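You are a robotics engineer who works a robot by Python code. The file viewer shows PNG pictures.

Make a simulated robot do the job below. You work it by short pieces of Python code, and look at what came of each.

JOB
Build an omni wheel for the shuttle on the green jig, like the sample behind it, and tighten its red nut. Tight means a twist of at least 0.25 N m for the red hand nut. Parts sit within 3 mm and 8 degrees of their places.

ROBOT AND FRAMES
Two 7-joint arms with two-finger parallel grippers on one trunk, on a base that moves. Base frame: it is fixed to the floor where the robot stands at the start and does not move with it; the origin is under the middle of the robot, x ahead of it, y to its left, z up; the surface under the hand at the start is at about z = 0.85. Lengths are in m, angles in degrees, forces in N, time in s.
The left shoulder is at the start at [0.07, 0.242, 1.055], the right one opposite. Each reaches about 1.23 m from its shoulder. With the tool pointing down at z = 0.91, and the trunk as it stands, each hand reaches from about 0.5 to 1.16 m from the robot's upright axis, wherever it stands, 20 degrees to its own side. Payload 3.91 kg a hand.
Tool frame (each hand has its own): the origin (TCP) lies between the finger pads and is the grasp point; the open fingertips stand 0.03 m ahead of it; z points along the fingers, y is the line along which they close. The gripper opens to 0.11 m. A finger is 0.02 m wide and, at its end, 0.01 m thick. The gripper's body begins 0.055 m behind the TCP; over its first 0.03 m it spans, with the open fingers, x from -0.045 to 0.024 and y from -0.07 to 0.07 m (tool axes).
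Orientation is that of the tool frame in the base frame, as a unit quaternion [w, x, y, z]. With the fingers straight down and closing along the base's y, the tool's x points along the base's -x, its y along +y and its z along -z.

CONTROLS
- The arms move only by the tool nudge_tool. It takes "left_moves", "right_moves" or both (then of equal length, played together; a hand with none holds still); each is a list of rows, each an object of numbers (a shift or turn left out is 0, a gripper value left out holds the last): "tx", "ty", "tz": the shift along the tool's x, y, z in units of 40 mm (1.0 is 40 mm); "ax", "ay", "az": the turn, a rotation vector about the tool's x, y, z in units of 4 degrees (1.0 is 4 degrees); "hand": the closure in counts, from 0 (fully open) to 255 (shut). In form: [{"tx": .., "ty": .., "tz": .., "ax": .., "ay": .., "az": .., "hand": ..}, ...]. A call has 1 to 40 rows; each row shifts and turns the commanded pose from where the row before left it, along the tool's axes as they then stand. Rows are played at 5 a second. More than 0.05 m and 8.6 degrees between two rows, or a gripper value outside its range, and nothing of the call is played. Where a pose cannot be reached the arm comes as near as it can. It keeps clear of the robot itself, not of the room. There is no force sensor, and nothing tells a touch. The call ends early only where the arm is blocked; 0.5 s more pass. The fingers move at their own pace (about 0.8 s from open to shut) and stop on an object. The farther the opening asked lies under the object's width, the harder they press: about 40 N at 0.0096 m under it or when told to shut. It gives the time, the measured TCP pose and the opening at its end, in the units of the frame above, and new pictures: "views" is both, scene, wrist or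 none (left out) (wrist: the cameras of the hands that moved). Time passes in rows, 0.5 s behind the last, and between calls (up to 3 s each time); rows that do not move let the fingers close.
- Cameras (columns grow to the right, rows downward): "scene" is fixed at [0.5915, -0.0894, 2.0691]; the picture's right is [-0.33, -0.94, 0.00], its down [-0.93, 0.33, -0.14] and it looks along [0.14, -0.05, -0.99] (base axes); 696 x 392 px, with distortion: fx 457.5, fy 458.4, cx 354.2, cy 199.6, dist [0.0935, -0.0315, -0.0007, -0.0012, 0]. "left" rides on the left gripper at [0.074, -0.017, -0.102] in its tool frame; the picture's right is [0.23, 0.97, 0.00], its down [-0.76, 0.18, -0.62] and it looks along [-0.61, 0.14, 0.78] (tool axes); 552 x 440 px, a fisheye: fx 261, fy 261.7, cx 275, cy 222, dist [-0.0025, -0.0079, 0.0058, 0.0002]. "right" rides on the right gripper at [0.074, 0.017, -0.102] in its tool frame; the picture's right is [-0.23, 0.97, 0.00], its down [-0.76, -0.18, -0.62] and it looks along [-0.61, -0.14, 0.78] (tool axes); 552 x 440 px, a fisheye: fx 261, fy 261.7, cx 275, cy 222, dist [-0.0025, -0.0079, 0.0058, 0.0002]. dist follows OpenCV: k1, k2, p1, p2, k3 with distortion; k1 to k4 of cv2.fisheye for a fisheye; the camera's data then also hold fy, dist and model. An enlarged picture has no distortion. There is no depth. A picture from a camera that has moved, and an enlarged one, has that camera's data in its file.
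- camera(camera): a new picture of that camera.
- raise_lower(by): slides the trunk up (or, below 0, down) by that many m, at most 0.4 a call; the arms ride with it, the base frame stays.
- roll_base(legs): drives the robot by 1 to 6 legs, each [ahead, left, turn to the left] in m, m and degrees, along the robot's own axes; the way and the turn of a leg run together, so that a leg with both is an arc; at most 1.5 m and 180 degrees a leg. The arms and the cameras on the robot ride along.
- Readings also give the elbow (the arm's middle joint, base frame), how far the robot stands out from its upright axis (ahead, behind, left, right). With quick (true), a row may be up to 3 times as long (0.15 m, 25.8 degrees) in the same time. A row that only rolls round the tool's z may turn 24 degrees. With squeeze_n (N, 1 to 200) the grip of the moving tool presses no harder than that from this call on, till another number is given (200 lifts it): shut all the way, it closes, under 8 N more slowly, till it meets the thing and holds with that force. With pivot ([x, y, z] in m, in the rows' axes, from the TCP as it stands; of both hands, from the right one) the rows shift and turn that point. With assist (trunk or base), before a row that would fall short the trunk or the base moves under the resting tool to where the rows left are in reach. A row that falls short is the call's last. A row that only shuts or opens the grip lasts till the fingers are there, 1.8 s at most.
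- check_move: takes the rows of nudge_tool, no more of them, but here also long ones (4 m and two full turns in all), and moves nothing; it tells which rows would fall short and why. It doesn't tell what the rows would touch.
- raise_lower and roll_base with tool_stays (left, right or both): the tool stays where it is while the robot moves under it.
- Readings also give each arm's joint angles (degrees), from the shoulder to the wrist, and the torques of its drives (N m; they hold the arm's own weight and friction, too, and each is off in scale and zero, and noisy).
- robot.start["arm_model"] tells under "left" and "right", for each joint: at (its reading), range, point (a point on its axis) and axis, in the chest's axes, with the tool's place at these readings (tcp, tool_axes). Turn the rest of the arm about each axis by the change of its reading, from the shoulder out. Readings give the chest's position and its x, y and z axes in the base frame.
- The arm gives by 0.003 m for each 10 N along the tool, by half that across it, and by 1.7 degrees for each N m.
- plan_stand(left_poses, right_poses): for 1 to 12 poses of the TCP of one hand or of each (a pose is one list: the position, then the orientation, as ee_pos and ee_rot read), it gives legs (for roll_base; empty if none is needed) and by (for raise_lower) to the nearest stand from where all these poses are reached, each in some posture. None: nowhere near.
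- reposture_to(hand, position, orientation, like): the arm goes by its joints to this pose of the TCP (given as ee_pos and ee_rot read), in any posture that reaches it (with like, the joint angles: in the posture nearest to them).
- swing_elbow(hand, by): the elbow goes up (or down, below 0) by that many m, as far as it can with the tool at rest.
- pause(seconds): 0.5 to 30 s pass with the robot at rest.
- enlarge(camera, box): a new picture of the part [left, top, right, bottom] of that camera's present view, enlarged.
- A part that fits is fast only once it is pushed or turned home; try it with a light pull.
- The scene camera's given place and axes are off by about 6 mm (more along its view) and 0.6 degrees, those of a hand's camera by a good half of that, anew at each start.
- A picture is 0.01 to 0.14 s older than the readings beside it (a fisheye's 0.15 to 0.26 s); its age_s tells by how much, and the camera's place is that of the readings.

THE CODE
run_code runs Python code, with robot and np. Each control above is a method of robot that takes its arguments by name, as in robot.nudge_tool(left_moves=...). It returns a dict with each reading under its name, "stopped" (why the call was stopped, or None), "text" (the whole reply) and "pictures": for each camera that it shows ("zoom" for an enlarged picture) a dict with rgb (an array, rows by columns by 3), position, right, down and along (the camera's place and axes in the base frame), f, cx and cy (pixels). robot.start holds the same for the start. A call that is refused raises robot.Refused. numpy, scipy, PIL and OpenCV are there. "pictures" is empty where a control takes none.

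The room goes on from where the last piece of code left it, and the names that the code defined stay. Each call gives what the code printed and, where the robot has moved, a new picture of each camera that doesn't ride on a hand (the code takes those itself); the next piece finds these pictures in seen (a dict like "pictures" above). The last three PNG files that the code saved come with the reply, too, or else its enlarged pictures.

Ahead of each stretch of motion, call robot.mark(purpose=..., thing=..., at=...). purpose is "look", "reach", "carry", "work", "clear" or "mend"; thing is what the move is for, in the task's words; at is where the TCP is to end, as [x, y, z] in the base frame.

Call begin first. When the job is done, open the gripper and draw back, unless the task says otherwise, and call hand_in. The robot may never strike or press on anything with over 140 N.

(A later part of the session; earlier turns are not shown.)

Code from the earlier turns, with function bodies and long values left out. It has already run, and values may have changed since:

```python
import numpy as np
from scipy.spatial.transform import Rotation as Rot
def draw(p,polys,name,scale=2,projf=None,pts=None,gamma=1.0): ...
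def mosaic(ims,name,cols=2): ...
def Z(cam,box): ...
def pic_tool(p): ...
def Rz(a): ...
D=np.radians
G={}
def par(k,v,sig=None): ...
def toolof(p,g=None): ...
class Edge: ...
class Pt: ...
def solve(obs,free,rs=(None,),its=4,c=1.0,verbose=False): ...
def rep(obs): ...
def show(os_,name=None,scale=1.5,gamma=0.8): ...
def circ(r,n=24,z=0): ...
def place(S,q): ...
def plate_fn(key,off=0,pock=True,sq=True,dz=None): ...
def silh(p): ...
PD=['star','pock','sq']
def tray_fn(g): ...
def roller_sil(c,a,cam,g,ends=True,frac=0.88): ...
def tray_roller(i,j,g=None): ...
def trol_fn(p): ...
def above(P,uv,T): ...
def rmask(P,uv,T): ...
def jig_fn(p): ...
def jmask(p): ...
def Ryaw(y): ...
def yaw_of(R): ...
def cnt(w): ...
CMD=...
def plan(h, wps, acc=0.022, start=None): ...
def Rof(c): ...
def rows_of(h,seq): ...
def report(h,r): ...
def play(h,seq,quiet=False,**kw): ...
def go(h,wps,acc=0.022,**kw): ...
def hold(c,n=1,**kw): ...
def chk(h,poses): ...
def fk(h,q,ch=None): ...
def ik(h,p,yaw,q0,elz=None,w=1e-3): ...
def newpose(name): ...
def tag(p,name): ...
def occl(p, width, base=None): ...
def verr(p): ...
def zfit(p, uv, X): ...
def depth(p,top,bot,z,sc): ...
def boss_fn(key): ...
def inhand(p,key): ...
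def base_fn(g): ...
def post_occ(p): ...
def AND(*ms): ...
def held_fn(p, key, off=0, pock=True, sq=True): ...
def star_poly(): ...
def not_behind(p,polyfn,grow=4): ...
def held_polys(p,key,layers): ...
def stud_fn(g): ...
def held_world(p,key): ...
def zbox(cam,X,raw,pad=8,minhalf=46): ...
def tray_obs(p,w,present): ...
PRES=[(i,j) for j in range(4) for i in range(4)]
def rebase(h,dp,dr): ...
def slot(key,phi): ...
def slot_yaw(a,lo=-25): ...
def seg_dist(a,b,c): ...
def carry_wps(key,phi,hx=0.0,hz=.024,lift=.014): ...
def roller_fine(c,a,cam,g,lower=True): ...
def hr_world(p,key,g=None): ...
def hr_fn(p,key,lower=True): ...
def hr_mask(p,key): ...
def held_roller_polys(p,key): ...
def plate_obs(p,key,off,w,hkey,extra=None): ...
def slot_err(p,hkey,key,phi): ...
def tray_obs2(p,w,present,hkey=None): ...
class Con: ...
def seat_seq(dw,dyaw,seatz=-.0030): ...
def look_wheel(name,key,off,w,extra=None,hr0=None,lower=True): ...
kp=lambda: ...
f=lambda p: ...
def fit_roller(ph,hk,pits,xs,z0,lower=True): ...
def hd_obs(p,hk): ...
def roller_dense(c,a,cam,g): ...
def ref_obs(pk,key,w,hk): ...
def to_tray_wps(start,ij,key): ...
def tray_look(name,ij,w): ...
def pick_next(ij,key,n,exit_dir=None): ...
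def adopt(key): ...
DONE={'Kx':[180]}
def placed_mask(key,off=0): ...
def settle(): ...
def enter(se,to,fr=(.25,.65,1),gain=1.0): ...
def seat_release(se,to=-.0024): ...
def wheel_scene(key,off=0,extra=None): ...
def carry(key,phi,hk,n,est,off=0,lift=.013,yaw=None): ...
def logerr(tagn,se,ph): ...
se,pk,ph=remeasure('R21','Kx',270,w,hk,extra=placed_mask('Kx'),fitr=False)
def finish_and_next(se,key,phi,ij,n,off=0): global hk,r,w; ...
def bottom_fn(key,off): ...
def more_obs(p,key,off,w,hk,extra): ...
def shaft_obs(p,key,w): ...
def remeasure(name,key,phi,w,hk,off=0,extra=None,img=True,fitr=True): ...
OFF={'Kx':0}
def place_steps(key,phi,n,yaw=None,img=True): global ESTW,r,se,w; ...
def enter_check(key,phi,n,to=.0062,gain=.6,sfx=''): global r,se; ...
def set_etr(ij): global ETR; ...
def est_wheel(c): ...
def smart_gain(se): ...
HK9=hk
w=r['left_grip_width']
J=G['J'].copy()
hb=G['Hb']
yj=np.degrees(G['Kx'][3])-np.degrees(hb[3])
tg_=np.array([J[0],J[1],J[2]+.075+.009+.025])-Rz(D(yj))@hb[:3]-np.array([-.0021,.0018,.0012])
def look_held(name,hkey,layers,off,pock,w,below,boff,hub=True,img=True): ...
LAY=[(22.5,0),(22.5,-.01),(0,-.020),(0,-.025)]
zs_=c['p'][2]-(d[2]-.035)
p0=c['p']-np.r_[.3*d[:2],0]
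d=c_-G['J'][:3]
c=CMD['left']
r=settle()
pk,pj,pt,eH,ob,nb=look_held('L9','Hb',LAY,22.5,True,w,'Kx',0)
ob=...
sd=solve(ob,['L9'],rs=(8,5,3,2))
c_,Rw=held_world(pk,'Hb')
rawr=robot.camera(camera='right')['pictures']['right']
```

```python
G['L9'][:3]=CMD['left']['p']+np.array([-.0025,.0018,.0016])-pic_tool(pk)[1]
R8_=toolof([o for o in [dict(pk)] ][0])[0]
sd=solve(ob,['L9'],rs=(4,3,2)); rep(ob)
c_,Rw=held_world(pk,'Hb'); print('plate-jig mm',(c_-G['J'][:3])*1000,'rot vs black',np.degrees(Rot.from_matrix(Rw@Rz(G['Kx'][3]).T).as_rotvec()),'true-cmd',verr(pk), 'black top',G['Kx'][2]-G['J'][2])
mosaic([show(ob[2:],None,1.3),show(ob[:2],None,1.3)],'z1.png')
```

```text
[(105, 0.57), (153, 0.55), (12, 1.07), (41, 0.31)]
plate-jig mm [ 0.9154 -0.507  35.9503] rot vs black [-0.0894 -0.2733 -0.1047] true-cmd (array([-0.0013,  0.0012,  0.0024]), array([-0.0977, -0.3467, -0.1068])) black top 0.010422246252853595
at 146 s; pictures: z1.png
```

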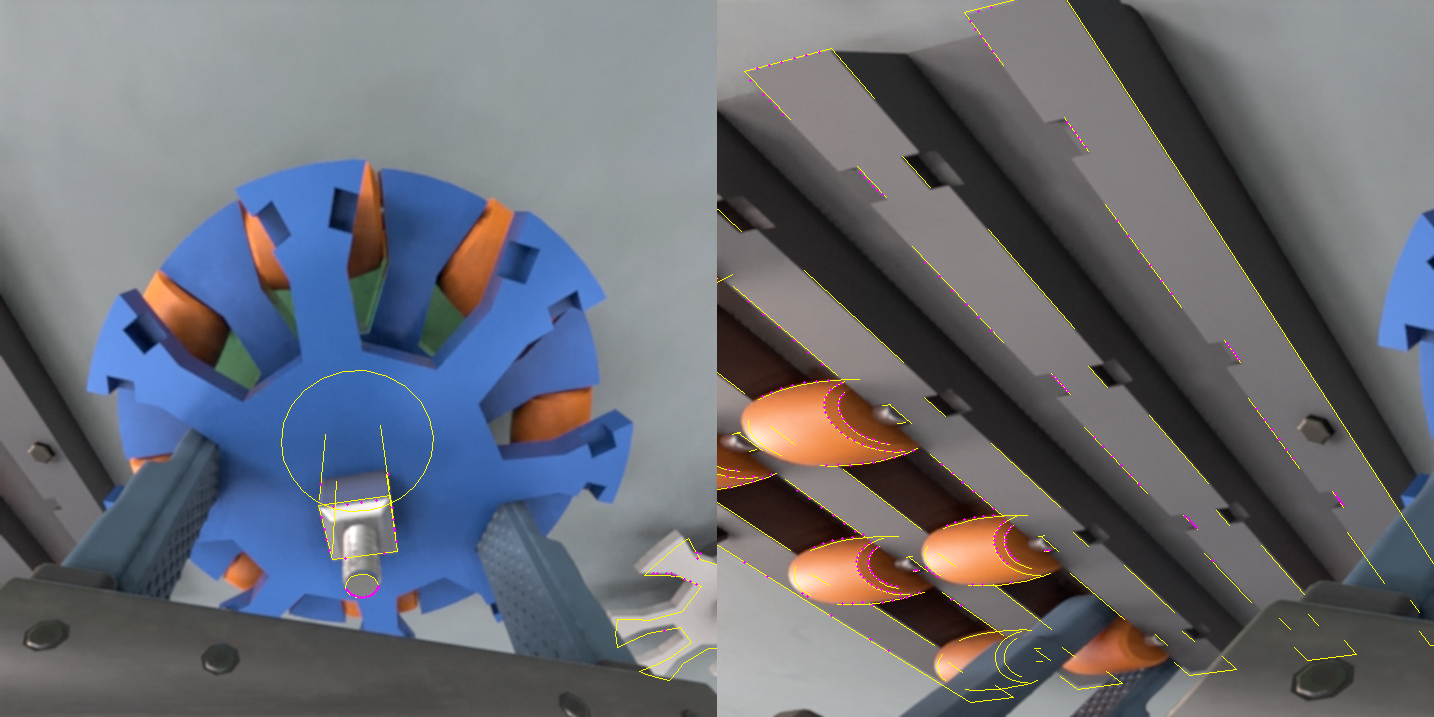

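```python
robot.mark(purpose='clear',thing='blue middle plate',at=[0.925,0.14,1.02])
c=CMD['left']; seq=hold(c,1,hand=cnt(.100))
seq+=plan('left',[dict(z=1.05,r=.03),dict(p=[.80,-.055,1.045],r=.04),dict(p=[.925,.14,1.02],yaw=-27.9,hand=cnt(.066))],start=seq[-1])
r=play('left',seq,views='none')
par('Bx',[*G['J'][:2],G['Kx'][2]+.025,G['Kx'][3],0,0]); DONE['Bx']=[]; OFF['Bx']=22.5
zc,o=wheel_scene('Bx',22.5); 
par('Kz',G['Kz'],[.0003,.0003,.003,.03,.02,.02]); sd=solve([o],['Kz'],rs=(2,)); print((G['Kz']-G['Bx'])*1000,sd['Kz']*1000)
zc,o=wheel_scene('Bx',22.5); adopt('Bx')
show(o,'z1.png',1.6)
```

```text
13 rows
left t=149.2 pos [0.9229 0.1389 1.0229] err mm [-2.1 -1.1  2.9] rot err [ 0.03  0.11 -0.34] w 0.066 stopped None
   q [100.2, 29.8, -88.6, 76.4, 96.9, -98.0, 19.0] tau [72.46, -2.52, 13.24, 0.52, 0.12, 0.1, 0.03] base [0.0015, -0.0024, -0.0] chest [0.0105, -0.0017, 1.0566]
[(228, 0.19)]
scene: plate moved [0.0444 0.2137 0.0053] [ 0.1274 -0.0018 -0.0103]
[ 0.0416  0.2331 -0.0982  2.2446 -1.6281 -5.1454] [ 0.1703  0.0978  1.2249  1.5416 12.0564 11.8248]
[(228, 0.19)]
scene: plate moved [0.0437 0.2141 0.0055] [ 0.1271 -0.0018 -0.0105]
at 149 s; pictures: scene, z1.png
```

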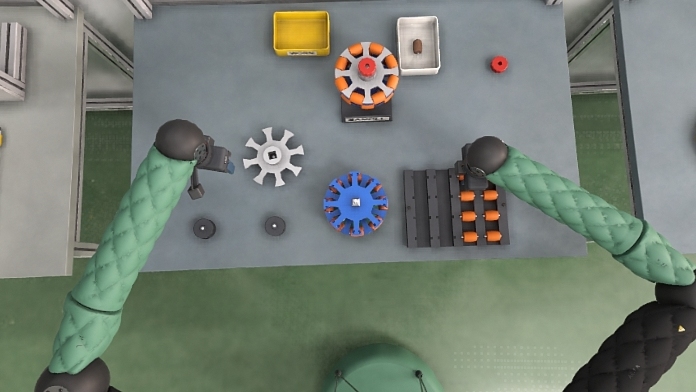

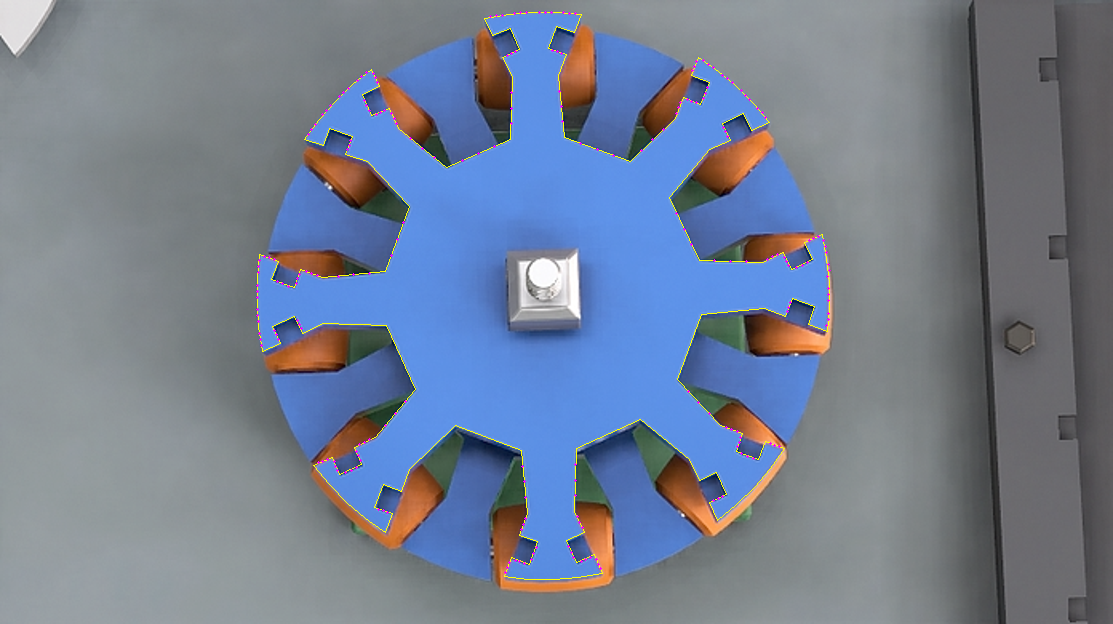

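```python
hk=HK9
ok=place_steps('Bx',315,9,img=True)
```

```text
right t=153.3 pos [ 0.7938 -0.1949  0.9661] err mm [1.054  0.3053 2.0118] rot err [-0.14  0.   -0.01] w 0.0241 stopped None
   q [98.1, 44.0, -89.4, 100.9, 96.6, -94.8, 7.2] tau [45.87, -3.29, 14.13, 0.6, 0.31, -0.42, -0.36] base [0.0015, -0.0024, -0.0] chest [0.0109, -0.0009, 1.0558]
[(169, 0.17), (180, 0.24), (26, 0.32), (63, 0.58), (32, 0.46)]
in hand [-0.3679 -0.163  23.1075  0.0484 -1.5054] | radial,tangential,up mm [-0.0333 -0.5294 13.1202] yaw -0.05 pitch 0.10 | true-cmd [-0.1332  0.5359  0.8545] [ 0.   -0.06  0.06]
hover [-0.035  -0.5296 13.1375]
at 153 s; pictures: scene, z1.png
```

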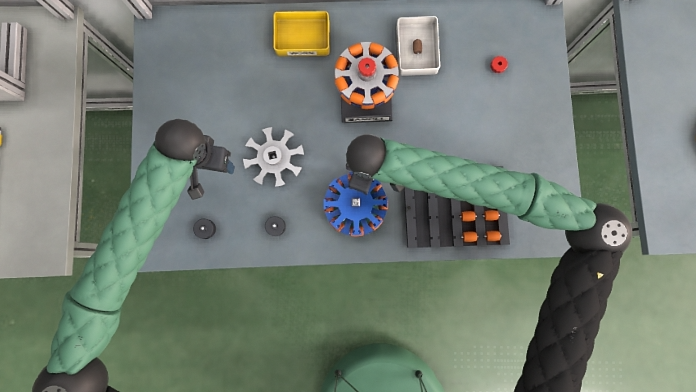

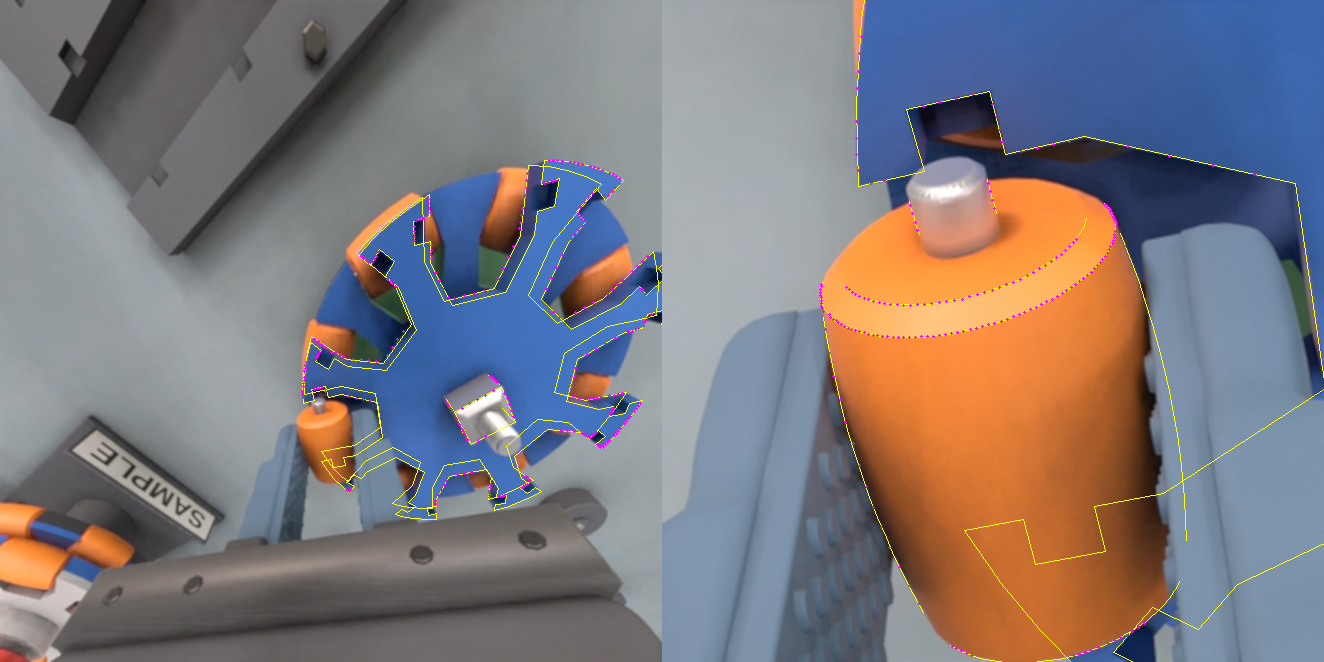

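```python
enter_check('Bx',315,9,to=.0074,gain=smart_gain(se))
```

```text
[(169, 0.19), (169, 0.25), (19, 0.21), (59, 0.5), (33, 0.57)]
in hand [-0.3678 -0.1613 23.0903  1.2618 -0.9147] | radial,tangential,up mm [-0.8356 -0.2842  7.9218] yaw -0.12 pitch 0.20 | true-cmd [-0.7082  1.1496  1.376 ] [-0.02 -0.13  0.03]
at 155 s; pictures: scene, z1.png
```

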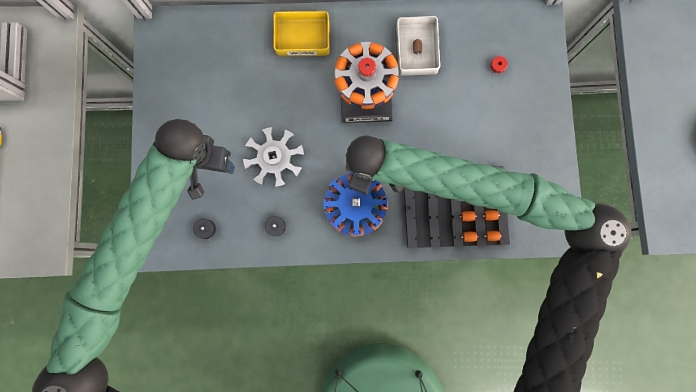

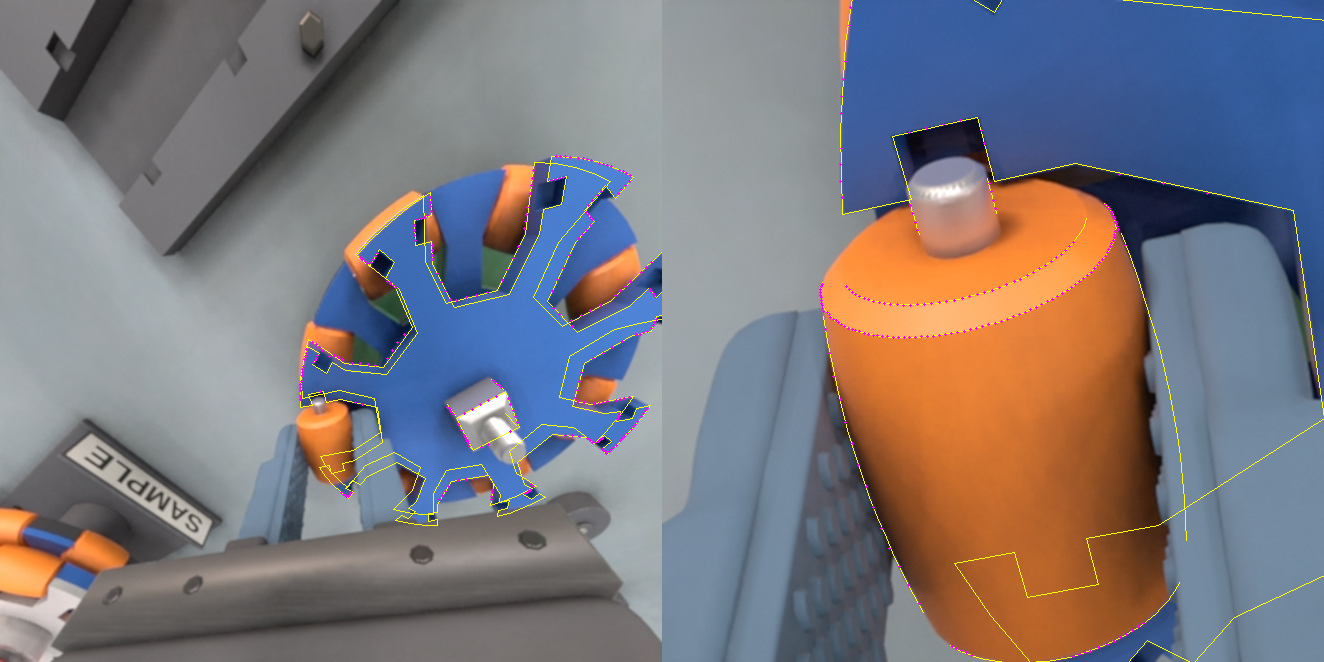

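```python
ETR=np.array([.0004,-.0006,.0006]); finish_and_next(se,'Bx',315,(2,2),10,22.5)
```

```text
released: w 0.03 tau [45.43, -2.17, 14.93, 0.52, 0.34, -0.45, -0.44]
15 rows
right t=161.2 pos [ 0.667  -0.4332  0.8914] err mm [0.0418 2.1693 2.5975] rot err [-0.36 -0.13  0.21] w 0.024 stopped None
   by picture: err mm [1.5612 1.2117 2.0647] rot err [-0.18 -0.21  0.15]
   q [94.2, 72.3, -90.9, 115.6, 91.9, -92.0, -29.2] tau [27.98, -3.06, 12.55, 0.54, 0.2, -0.42, -0.33] base [0.0015, -0.0024, -0.0] chest [0.0091, -0.0023, 1.0521]
[(189, 0.19), (79, 0.13), (258, 0.21), (5, 0.47)]
in hand [ 1.81   -0.2094 23.8587 -4.5086 -3.7731] | vs seat [-0.3429 -0.6147  0.3621] | true-cmd [0.1958 0.7271 1.3197] [-0.25 -0.24  0.11]
[(206, 0.19)]
scene: plate moved [0.0213 0.0173 0.0049] [-0.0097 -0.0019 -0.0095]
at 161 s; pictures: scene, z1.png
```

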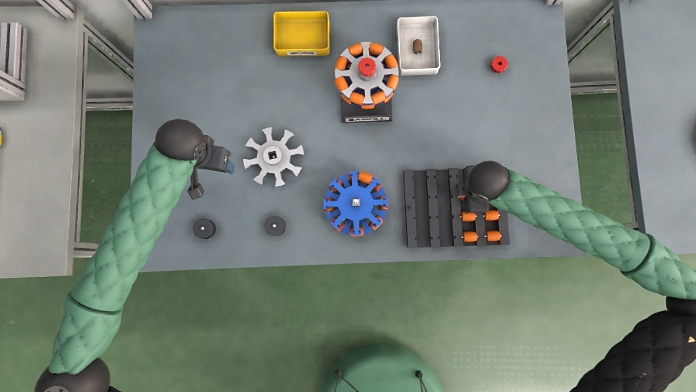

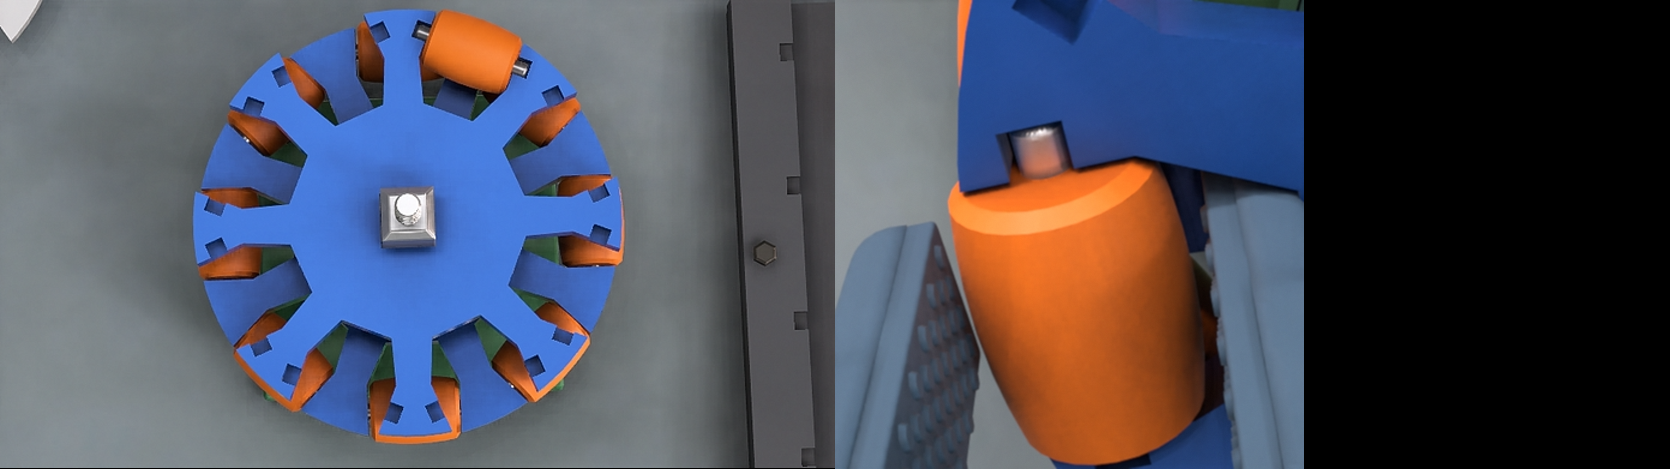

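```python
ok=place_steps('Bx',135,10,img=False)
if ok: print('gain',smart_gain(se)); enter_check('Bx',135,10,to=.0074,gain=smart_gain(se))
```

```text
right t=165.1 pos [ 0.6863 -0.1019  0.966 ] err mm [-0.2955  1.6922  1.1262] rot err [-0.2  -0.15  0.15] w 0.024 stopped None
   q [99.6, 40.8, -89.1, 114.1, 98.8, -93.5, 23.6] tau [43.16, -2.34, 13.4, 0.28, 0.44, -0.54, -0.49] base [0.0015, -0.0024, -0.0] chest [0.0117, 0.0003, 1.0535]
[(179, 0.18), (127, 0.28), (22, 0.43), (74, 0.41), (31, 0.54)]
in hand [ 1.7837 -0.2417 23.9379 -6.9489 -2.1877] | radial,tangential,up mm [ 1.8546  0.1438 13.2817] yaw 0.02 pitch 0.30 | true-cmd [-1.4497  2.1022  1.0631] [-0.26 -0.38  0.09]
hover [ 1.8709  0.157  13.3213]
gain 0.680419349878372
[(183, 0.19), (121, 0.28), (14, 0.28), (75, 0.36), (31, 0.55)]
in hand [ 1.7968 -0.2255 23.8983 -5.7288 -2.9804] | radial,tangential,up mm [-0.2321  0.4149  6.4829] yaw 0.06 pitch 0.16 | true-cmd [-1.0555  1.2627  0.148 ] [-0.19 -0.4   0.09]
at 167 s; pictures: scene, z1.png
```

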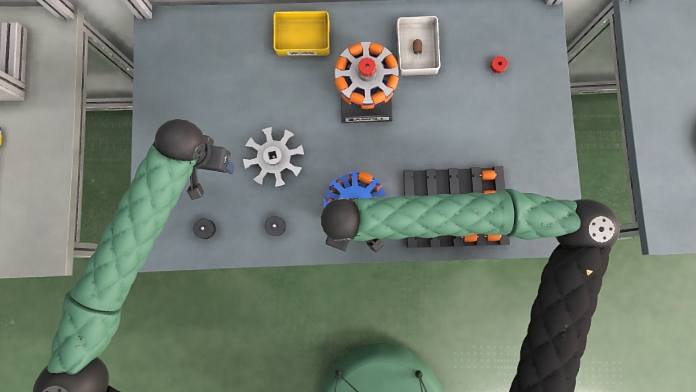

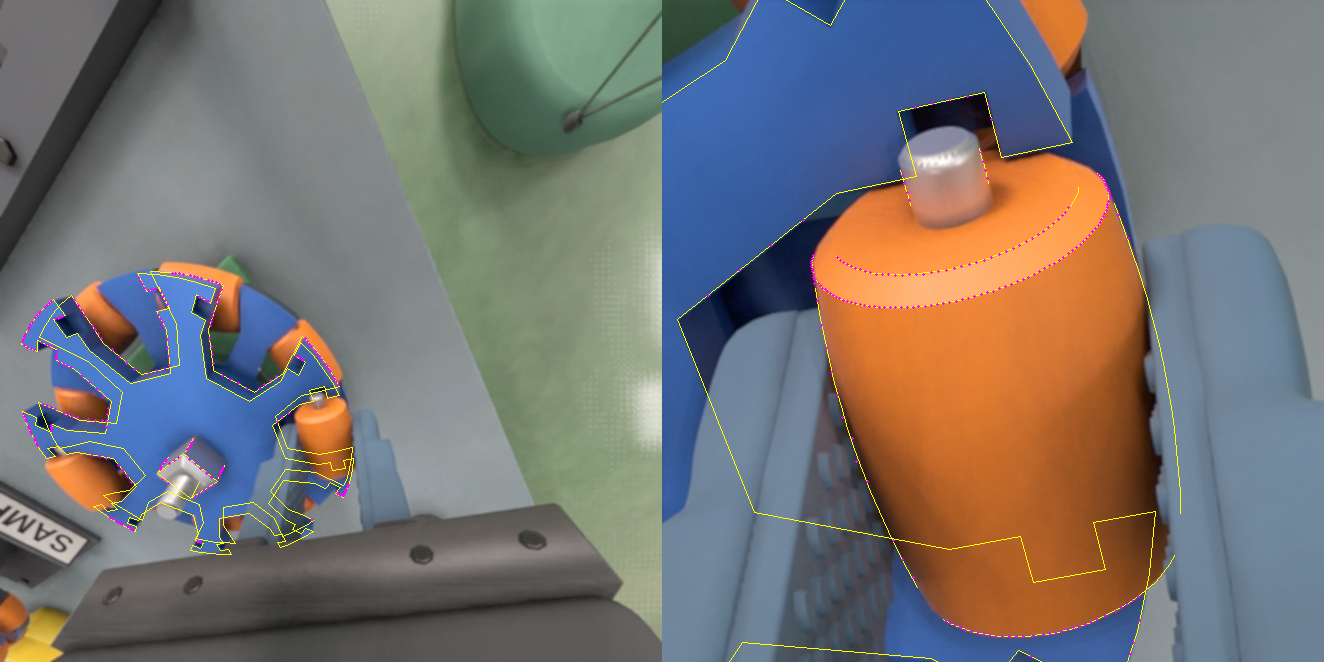

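```python
ETR=np.array([.0004,-.0002,.0008]); finish_and_next(se,'Bx',135,(1,2),11,22.5)
```

```text
released: w 0.0298 tau [43.12, -2.46, 13.47, -0.53, -0.02, -0.41, -0.37]
17 rows
right t=173.4 pos [ 0.6148 -0.418   0.8888] err mm [-0.5698  1.5369  0.1975] rot err [-0.18  0.01 -0.11] w 0.0241 stopped None
   by picture: err mm [-0.3405  1.2375 -0.2143] rot err [ 0.05 -0.    0.08]
   q [91.1, 75.6, -88.2, 122.8, 91.5, -92.1, -25.1] tau [25.96, -0.6, 13.35, 0.79, 0.27, -0.48, -0.55] base [0.0015, -0.0024, -0.0] chest [0.0103, -0.0022, 1.0604]
[(177, 0.19), (106, 0.16), (228, 0.26), (5, 0.44)]
in hand [ 1.1333 -0.2179 21.7965 -2.519  -8.9744] | vs seat [ 0.3181 -0.5484  0.7464] | true-cmd [ 0.6941  0.2573 -0.1537] [-0.02 -0.1  -0.05]
[(194, 0.21)]
scene: plate moved [ 0.0283 -0.1432  0.0057] [-2.3487 -0.0019 -0.0073]
at 173 s; pictures: scene, z1.png
```

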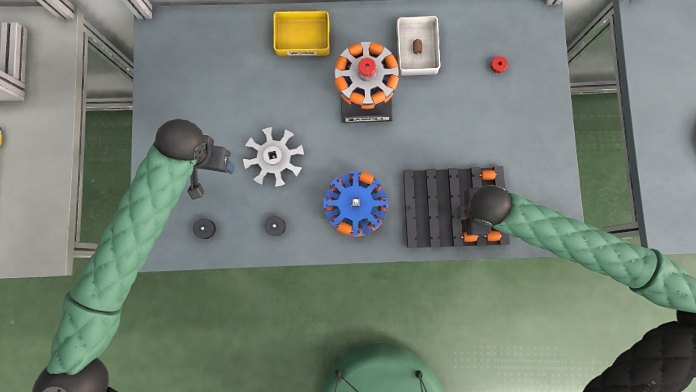

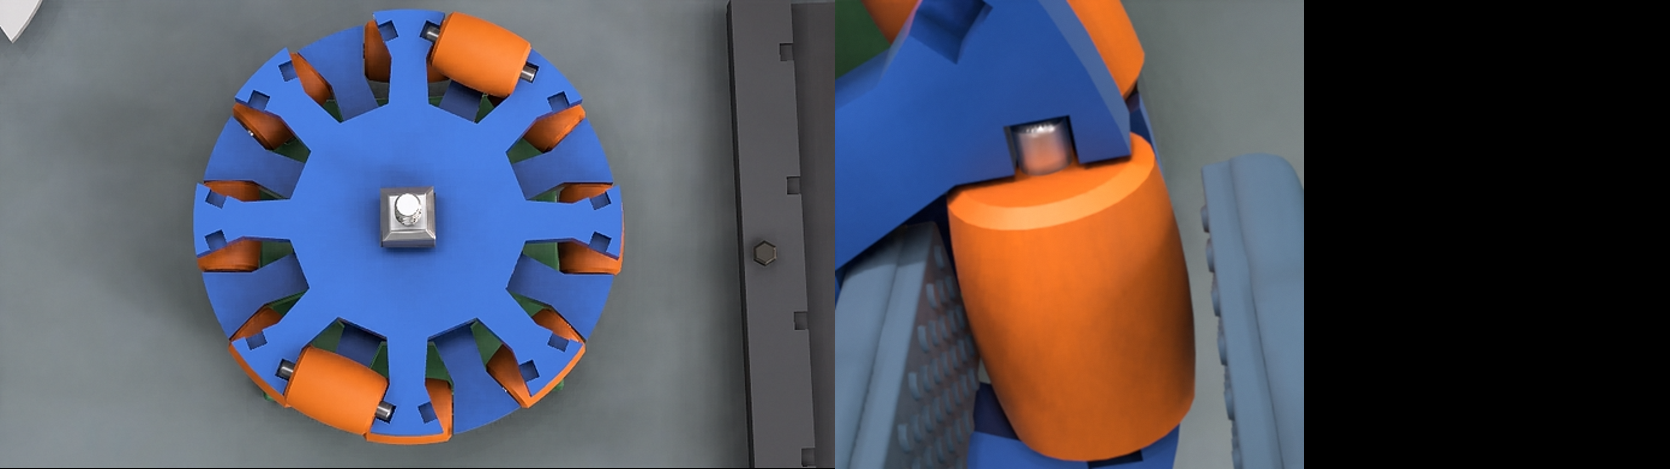

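```python
def est_wheel(c): return np.array([-.0003,.0008+.008*(c[1]+.2),.0008])
ok=place_steps('Bx',270,11,img=False)
if ok: print('gain',smart_gain(se)); enter_check('Bx',270,11,to=.0074,gain=smart_gain(se))
```

```text
right t=177.4 pos [ 0.7444 -0.2177  0.9633] err mm [0.0297 1.8808 0.5884] rot err [-0.08 -0.26  0.31] w 0.0241 stopped None
   q [99.6, 49.2, -90.6, 108.4, 97.4, -93.9, 56.6] tau [42.32, -3.67, 14.74, -0.08, 0.42, -0.4, -0.42] base [0.0015, -0.0024, -0.0] chest [0.0119, -0.0012, 1.0558]
[(173, 0.24), (157, 0.28), (27, 0.33), (53, 0.58), (32, 0.35)]
in hand [  1.0558  -0.2106  21.9779  -4.6222 -10.4584] | radial,tangential,up mm [-0.971  -0.2804 12.8424] yaw 0.59 pitch 0.06 | true-cmd [-0.8282  1.5577  0.8298] [-0.11 -0.48  0.19]
hover [-0.9673 -0.3196 12.9329]
gain 0.4110201242938184
[(178, 0.24), (130, 0.29), (19, 0.33), (50, 0.7), (32, 0.34)]
in hand [ 1.0945 -0.2143 21.8872 -3.5706 -9.7164] | radial,tangential,up mm [-0.553   0.3776  6.7281] yaw 0.05 pitch -0.20 | true-cmd [-0.1436  1.7227  0.1502] [-0.54 -0.17  0.07]
at 179 s; pictures: scene, z1.png
```

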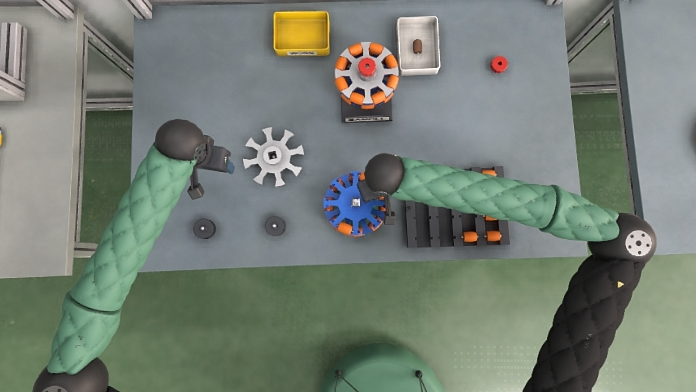

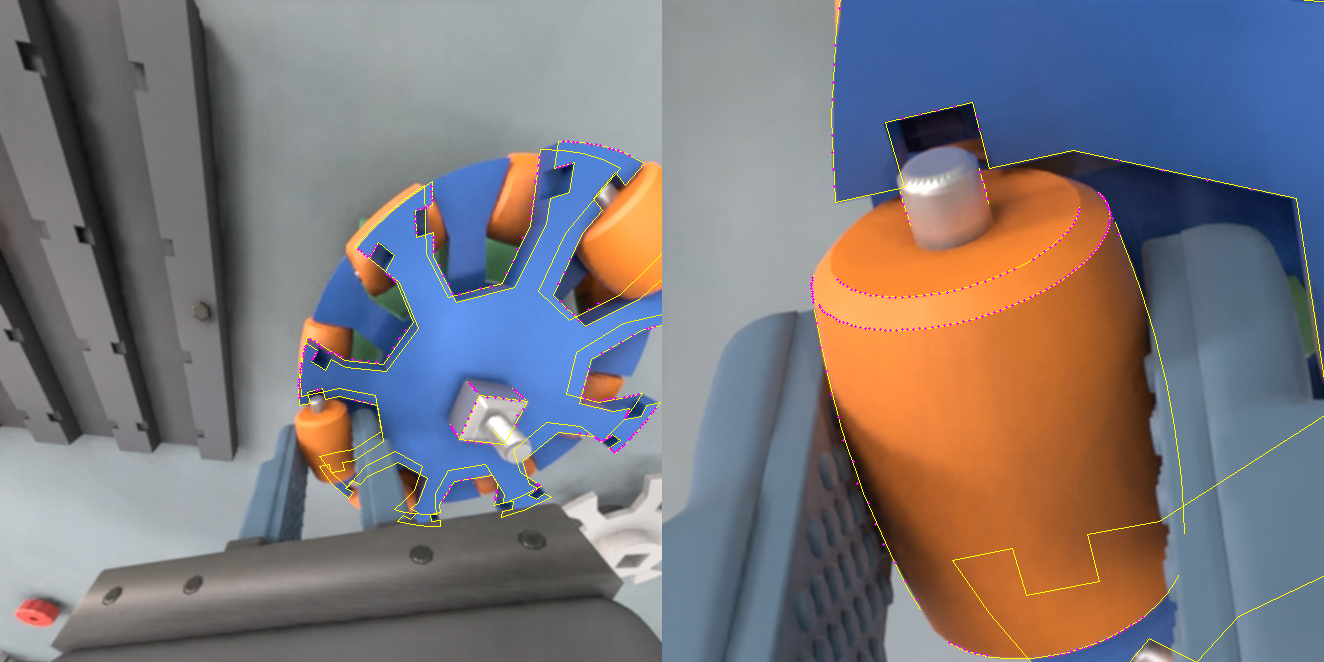

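```python
ETR=np.array([.0005,.0,.0007]); finish_and_next(se,'Bx',270,(3,3),12,22.5); print(np.degrees(G['Bx'][3]))
```

```text
released: w 0.0295 tau [41.41, -4.45, 14.39, 0.36, 0.54, -0.18, -0.39]
17 rows
right t=186.1 pos [ 0.7029 -0.5095  0.8913] err mm [ 2.4682 -0.0451  2.5975] rot err [-0.04 -0.18  0.12] w 0.0236 stopped None
   by picture: err mm [1.5743 1.6535 2.7168] rot err [ 0.02 -0.25  0.3 ]
   q [95.6, 73.8, -92.5, 107.4, 92.1, -92.0, -39.0] tau [30.38, -4.26, 14.35, 1.28, 0.18, -0.43, -0.44] base [0.0015, -0.0024, -0.0] chest [0.0106, -0.0027, 1.0507]
[(185, 0.22), (53, 0.11), (82, 0.23), (8, 0.24)]
in hand [ 1.3479 -0.2092 24.6356 -2.9516 -0.0552] | vs seat [ 0.4281 -0.3609  0.241 ] | true-cmd [0.969  0.7829 2.0818] [ 0.02 -0.23  0.26]
[(176, 0.2)]
scene: plate moved [-0.2142  0.4096 -0.014 ] [ 2.2811 -0.0001 -0.0047]
-17.46745622884277
at 186 s; pictures: scene, z1.png
```

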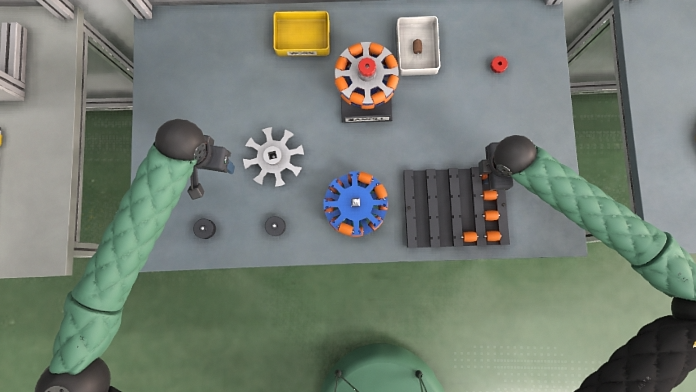

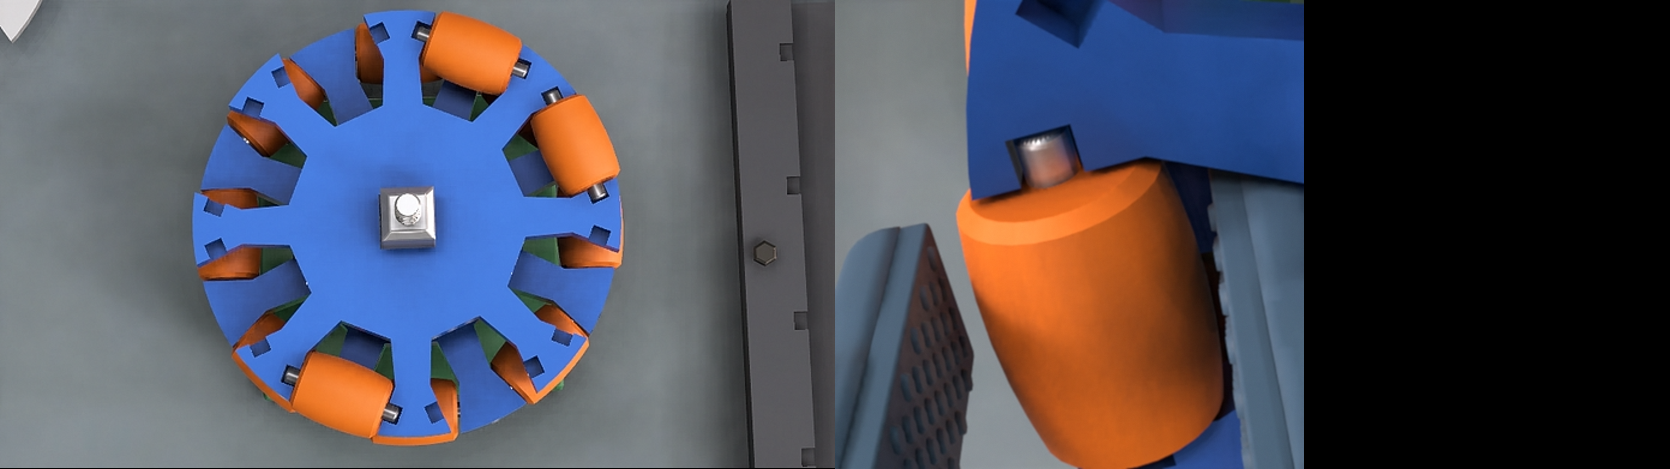

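```python
def est_wheel(c): return np.array([-.0001,.0014+.004*(c[1]+.2),.0008])
ok=place_steps('Bx',45,12,img=False)
if ok: print('gain',smart_gain(se)); enter_check('Bx',45,12,to=.0074,gain=smart_gain(se))
```

```text
right t=190.9 pos [ 0.7842 -0.0959  0.9656] err mm [0.8822 0.3058 0.0493] rot err [-0.64 -0.36  0.4 ] w 0.0236 stopped None
   q [96.8, 35.7, -87.1, 100.2, 95.9, -95.7, -75.3] tau [48.52, -2.67, 14.35, -0.36, 0.3, -0.38, -0.38] base [0.0015, -0.0024, -0.0] chest [0.013, -0.0004, 1.0532]
[(170, 0.26), (116, 0.29), (22, 0.32), (38, 0.35), (31, 0.36)]
in hand [ 1.2634 -0.1481 24.7658 -2.9405 -3.9596] | radial,tangential,up mm [ 0.3392 -2.3182 12.2984] yaw 0.31 pitch -0.36 | true-cmd [1.9556 0.6596 0.2244] [-0.38 -0.25  0.29]
hover [ 0.3699 -2.3602 12.3636]
gain 0.7488521139804527
[(173, 0.28), (102, 0.28), (23, 0.43), (39, 0.3), (31, 0.39)]
in hand [ 1.3056 -0.1786 24.7007 -2.946  -2.0074] | radial,tangential,up mm [0.1369 0.4176 6.8616] yaw 0.22 pitch -0.28 | true-cmd [ 1.2405  1.3258 -0.3121] [-0.34 -0.17  0.3 ]
at 192 s; pictures: scene, z1.png
```

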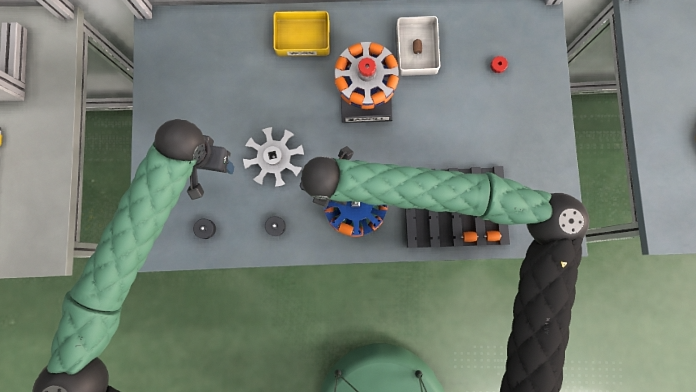

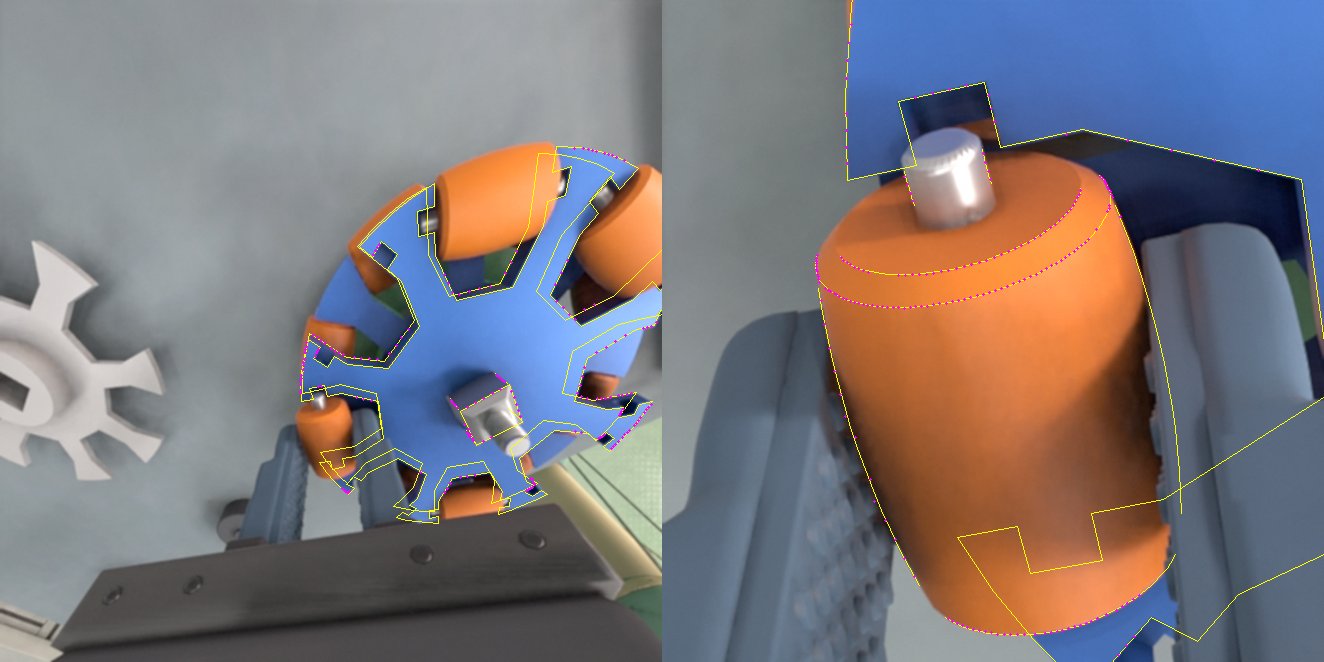

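```python
ETR=np.array([.0007,.0006,.0011]); finish_and_next(se,'Bx',45,(2,3),13,22.5); print(np.degrees(G['Bx'][3]))
```

```text
released: w 0.0299 tau [48.84, -1.2, 13.77, 0.1, 0.38, -0.4, -0.42]
19 rows
right t=199.6 pos [ 0.6494 -0.493   0.8916] err mm [0.7566 0.8226 3.2975] rot err [-0.29 -0.22  0.05] w 0.0241 stopped None
   by picture: err mm [0.9041 0.102  2.019 ] rot err [-0.37 -0.31  0.1 ]
   q [96.4, 77.7, -92.8, 115.0, 92.0, -92.3, -35.1] tau [27.58, -5.24, 14.2, 1.03, 0.36, -0.22, -0.37] base [0.0015, -0.0024, -0.0] chest [0.0096, -0.0026, 1.0482]
[(160, 0.22), (63, 0.18), (104, 0.33), (5, 0.57)]
in hand [-1.2741 -0.183  23.4425  3.3918  6.269 ] | vs seat [ 0.3051 -0.0946  0.3973] | true-cmd [ 0.3481 -0.684   1.4412] [-0.34 -0.29  0.18]
[(160, 0.19)]
scene: plate moved [ 0.1027 -0.4298  0.021 ] [ 1.7263 -0.0041 -0.0084]
-15.741142400561358
at 200 s; pictures: scene, z1.png
```

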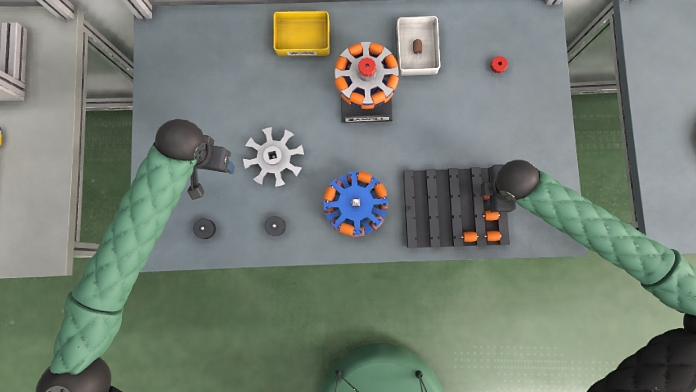

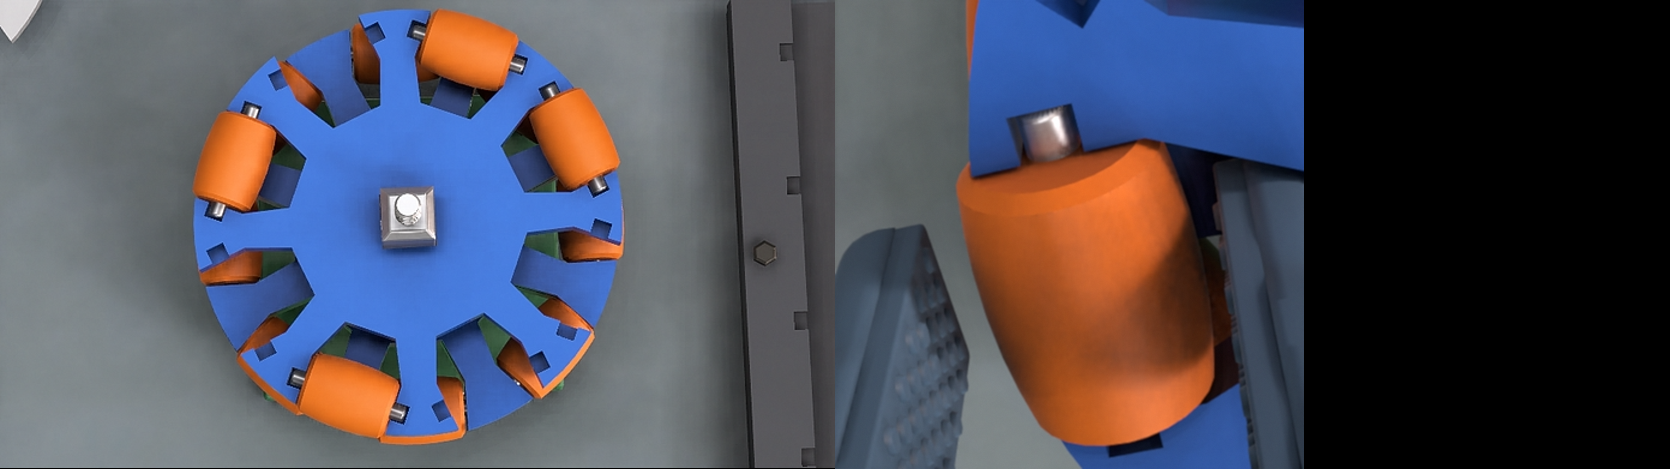

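```python
def est_wheel(c): return np.array([.0003,.0008+.004*(c[1]+.2),.0007])
ok=place_steps('Bx',0,13,img=False)
if ok: print('gain',smart_gain(se)); enter_check('Bx',0,13,to=.0074,gain=smart_gain(se))
```

```text
right t=203.5 pos [ 0.8091 -0.1438  0.9646] err mm [ 0.3677 -0.4949  0.1424] rot err [-0.3   0.09 -0.23] w 0.0241 stopped None
   q [98.1, 38.6, -88.9, 97.5, 96.6, -95.2, -37.1] tau [48.22, -2.81, 14.4, -0.14, 0.27, -0.45, -0.41] base [0.0015, -0.0024, -0.0] chest [0.0133, 0.0005, 1.0508]
[(155, 0.19), (107, 0.29), (22, 0.3), (41, 0.4), (33, 0.85)]
in hand [-1.3167 -0.1437 23.5218  2.913   3.3559] | radial,tangential,up mm [-0.0064 -1.2899 11.8497] yaw -0.60 pitch 0.22 | true-cmd [ 0.5941 -0.2933 -0.3718] [-0.18  0.13 -0.2 ]
hover [ 0.0133 -1.3114 11.8893]
gain 0.5424992608493818
[(154, 0.19), (99, 0.25), (21, 0.26), (37, 0.31), (33, 0.89)]
in hand [-1.2954 -0.1634 23.4821  3.1524  4.8125] | radial,tangential,up mm [0.4116 0.1464 8.0307] yaw -0.21 pitch 0.29 | true-cmd [0.9298 0.4762 0.2577] [-0.13  0.15 -0.21]
at 205 s; pictures: scene, z1.png
```

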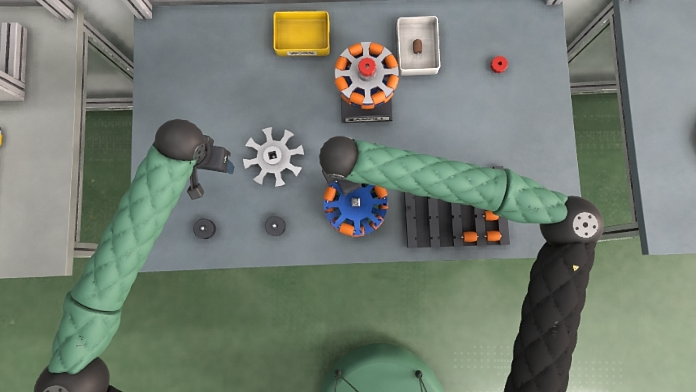

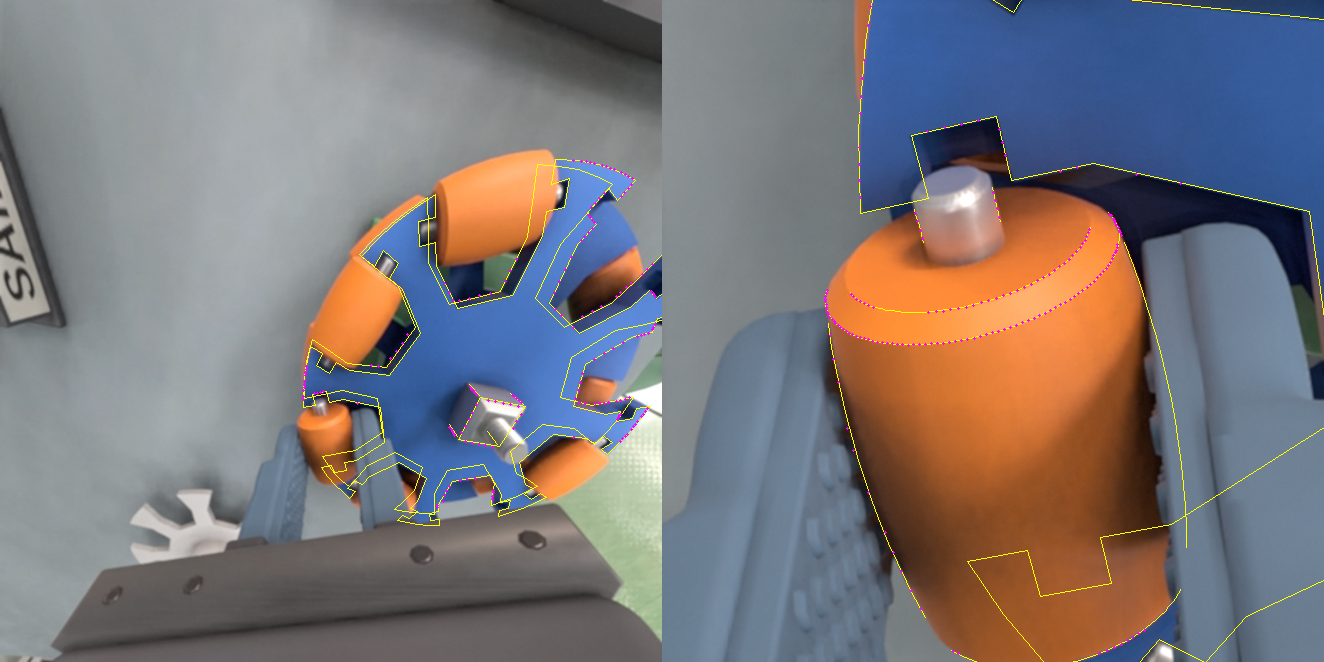

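```python
ETR=np.array([.0005,.0001,.0011]); finish_and_next(se,'Bx',0,(1,3),14,22.5); print(np.degrees(G['Bx'][3]))
```

```text
released: w 0.0302 tau [47.12, -3.0, 15.11, 0.08, 0.45, -0.35, -0.46]
18 rows
right t=212.1 pos [ 0.5991 -0.4766  0.8895] err mm [1.845  0.4902 1.1975] rot err [-0.06  0.24  0.37] w 0.0239 stopped None
   by picture: err mm [2.1247 0.8768 1.4744] rot err [0.06 0.03 0.32]
   q [96.1, 81.2, -92.1, 121.9, 92.7, -92.7, -32.0] tau [23.13, -4.82, 13.83, -0.4, -0.91, -0.14, -0.39] base [0.0015, -0.0024, -0.0] chest [0.0096, -0.002, 1.0499]
[(183, 0.19), (86, 0.19), (77, 0.29), (5, 0.28)]
in hand [ 0.5291 -0.1463 23.4645 -3.8015  2.0408] | vs seat [ 0.7822 -0.0106  0.438 ] | true-cmd [1.3028 0.3163 1.5043] [ 0.01 -0.05  0.37]
[(132, 0.17)]
scene: plate moved [ 0.0086 -0.0299  0.0085] [ 0.0539 -0.001  -0.006 ]
-15.687282933981225
at 212 s; pictures: scene, z1.png
```

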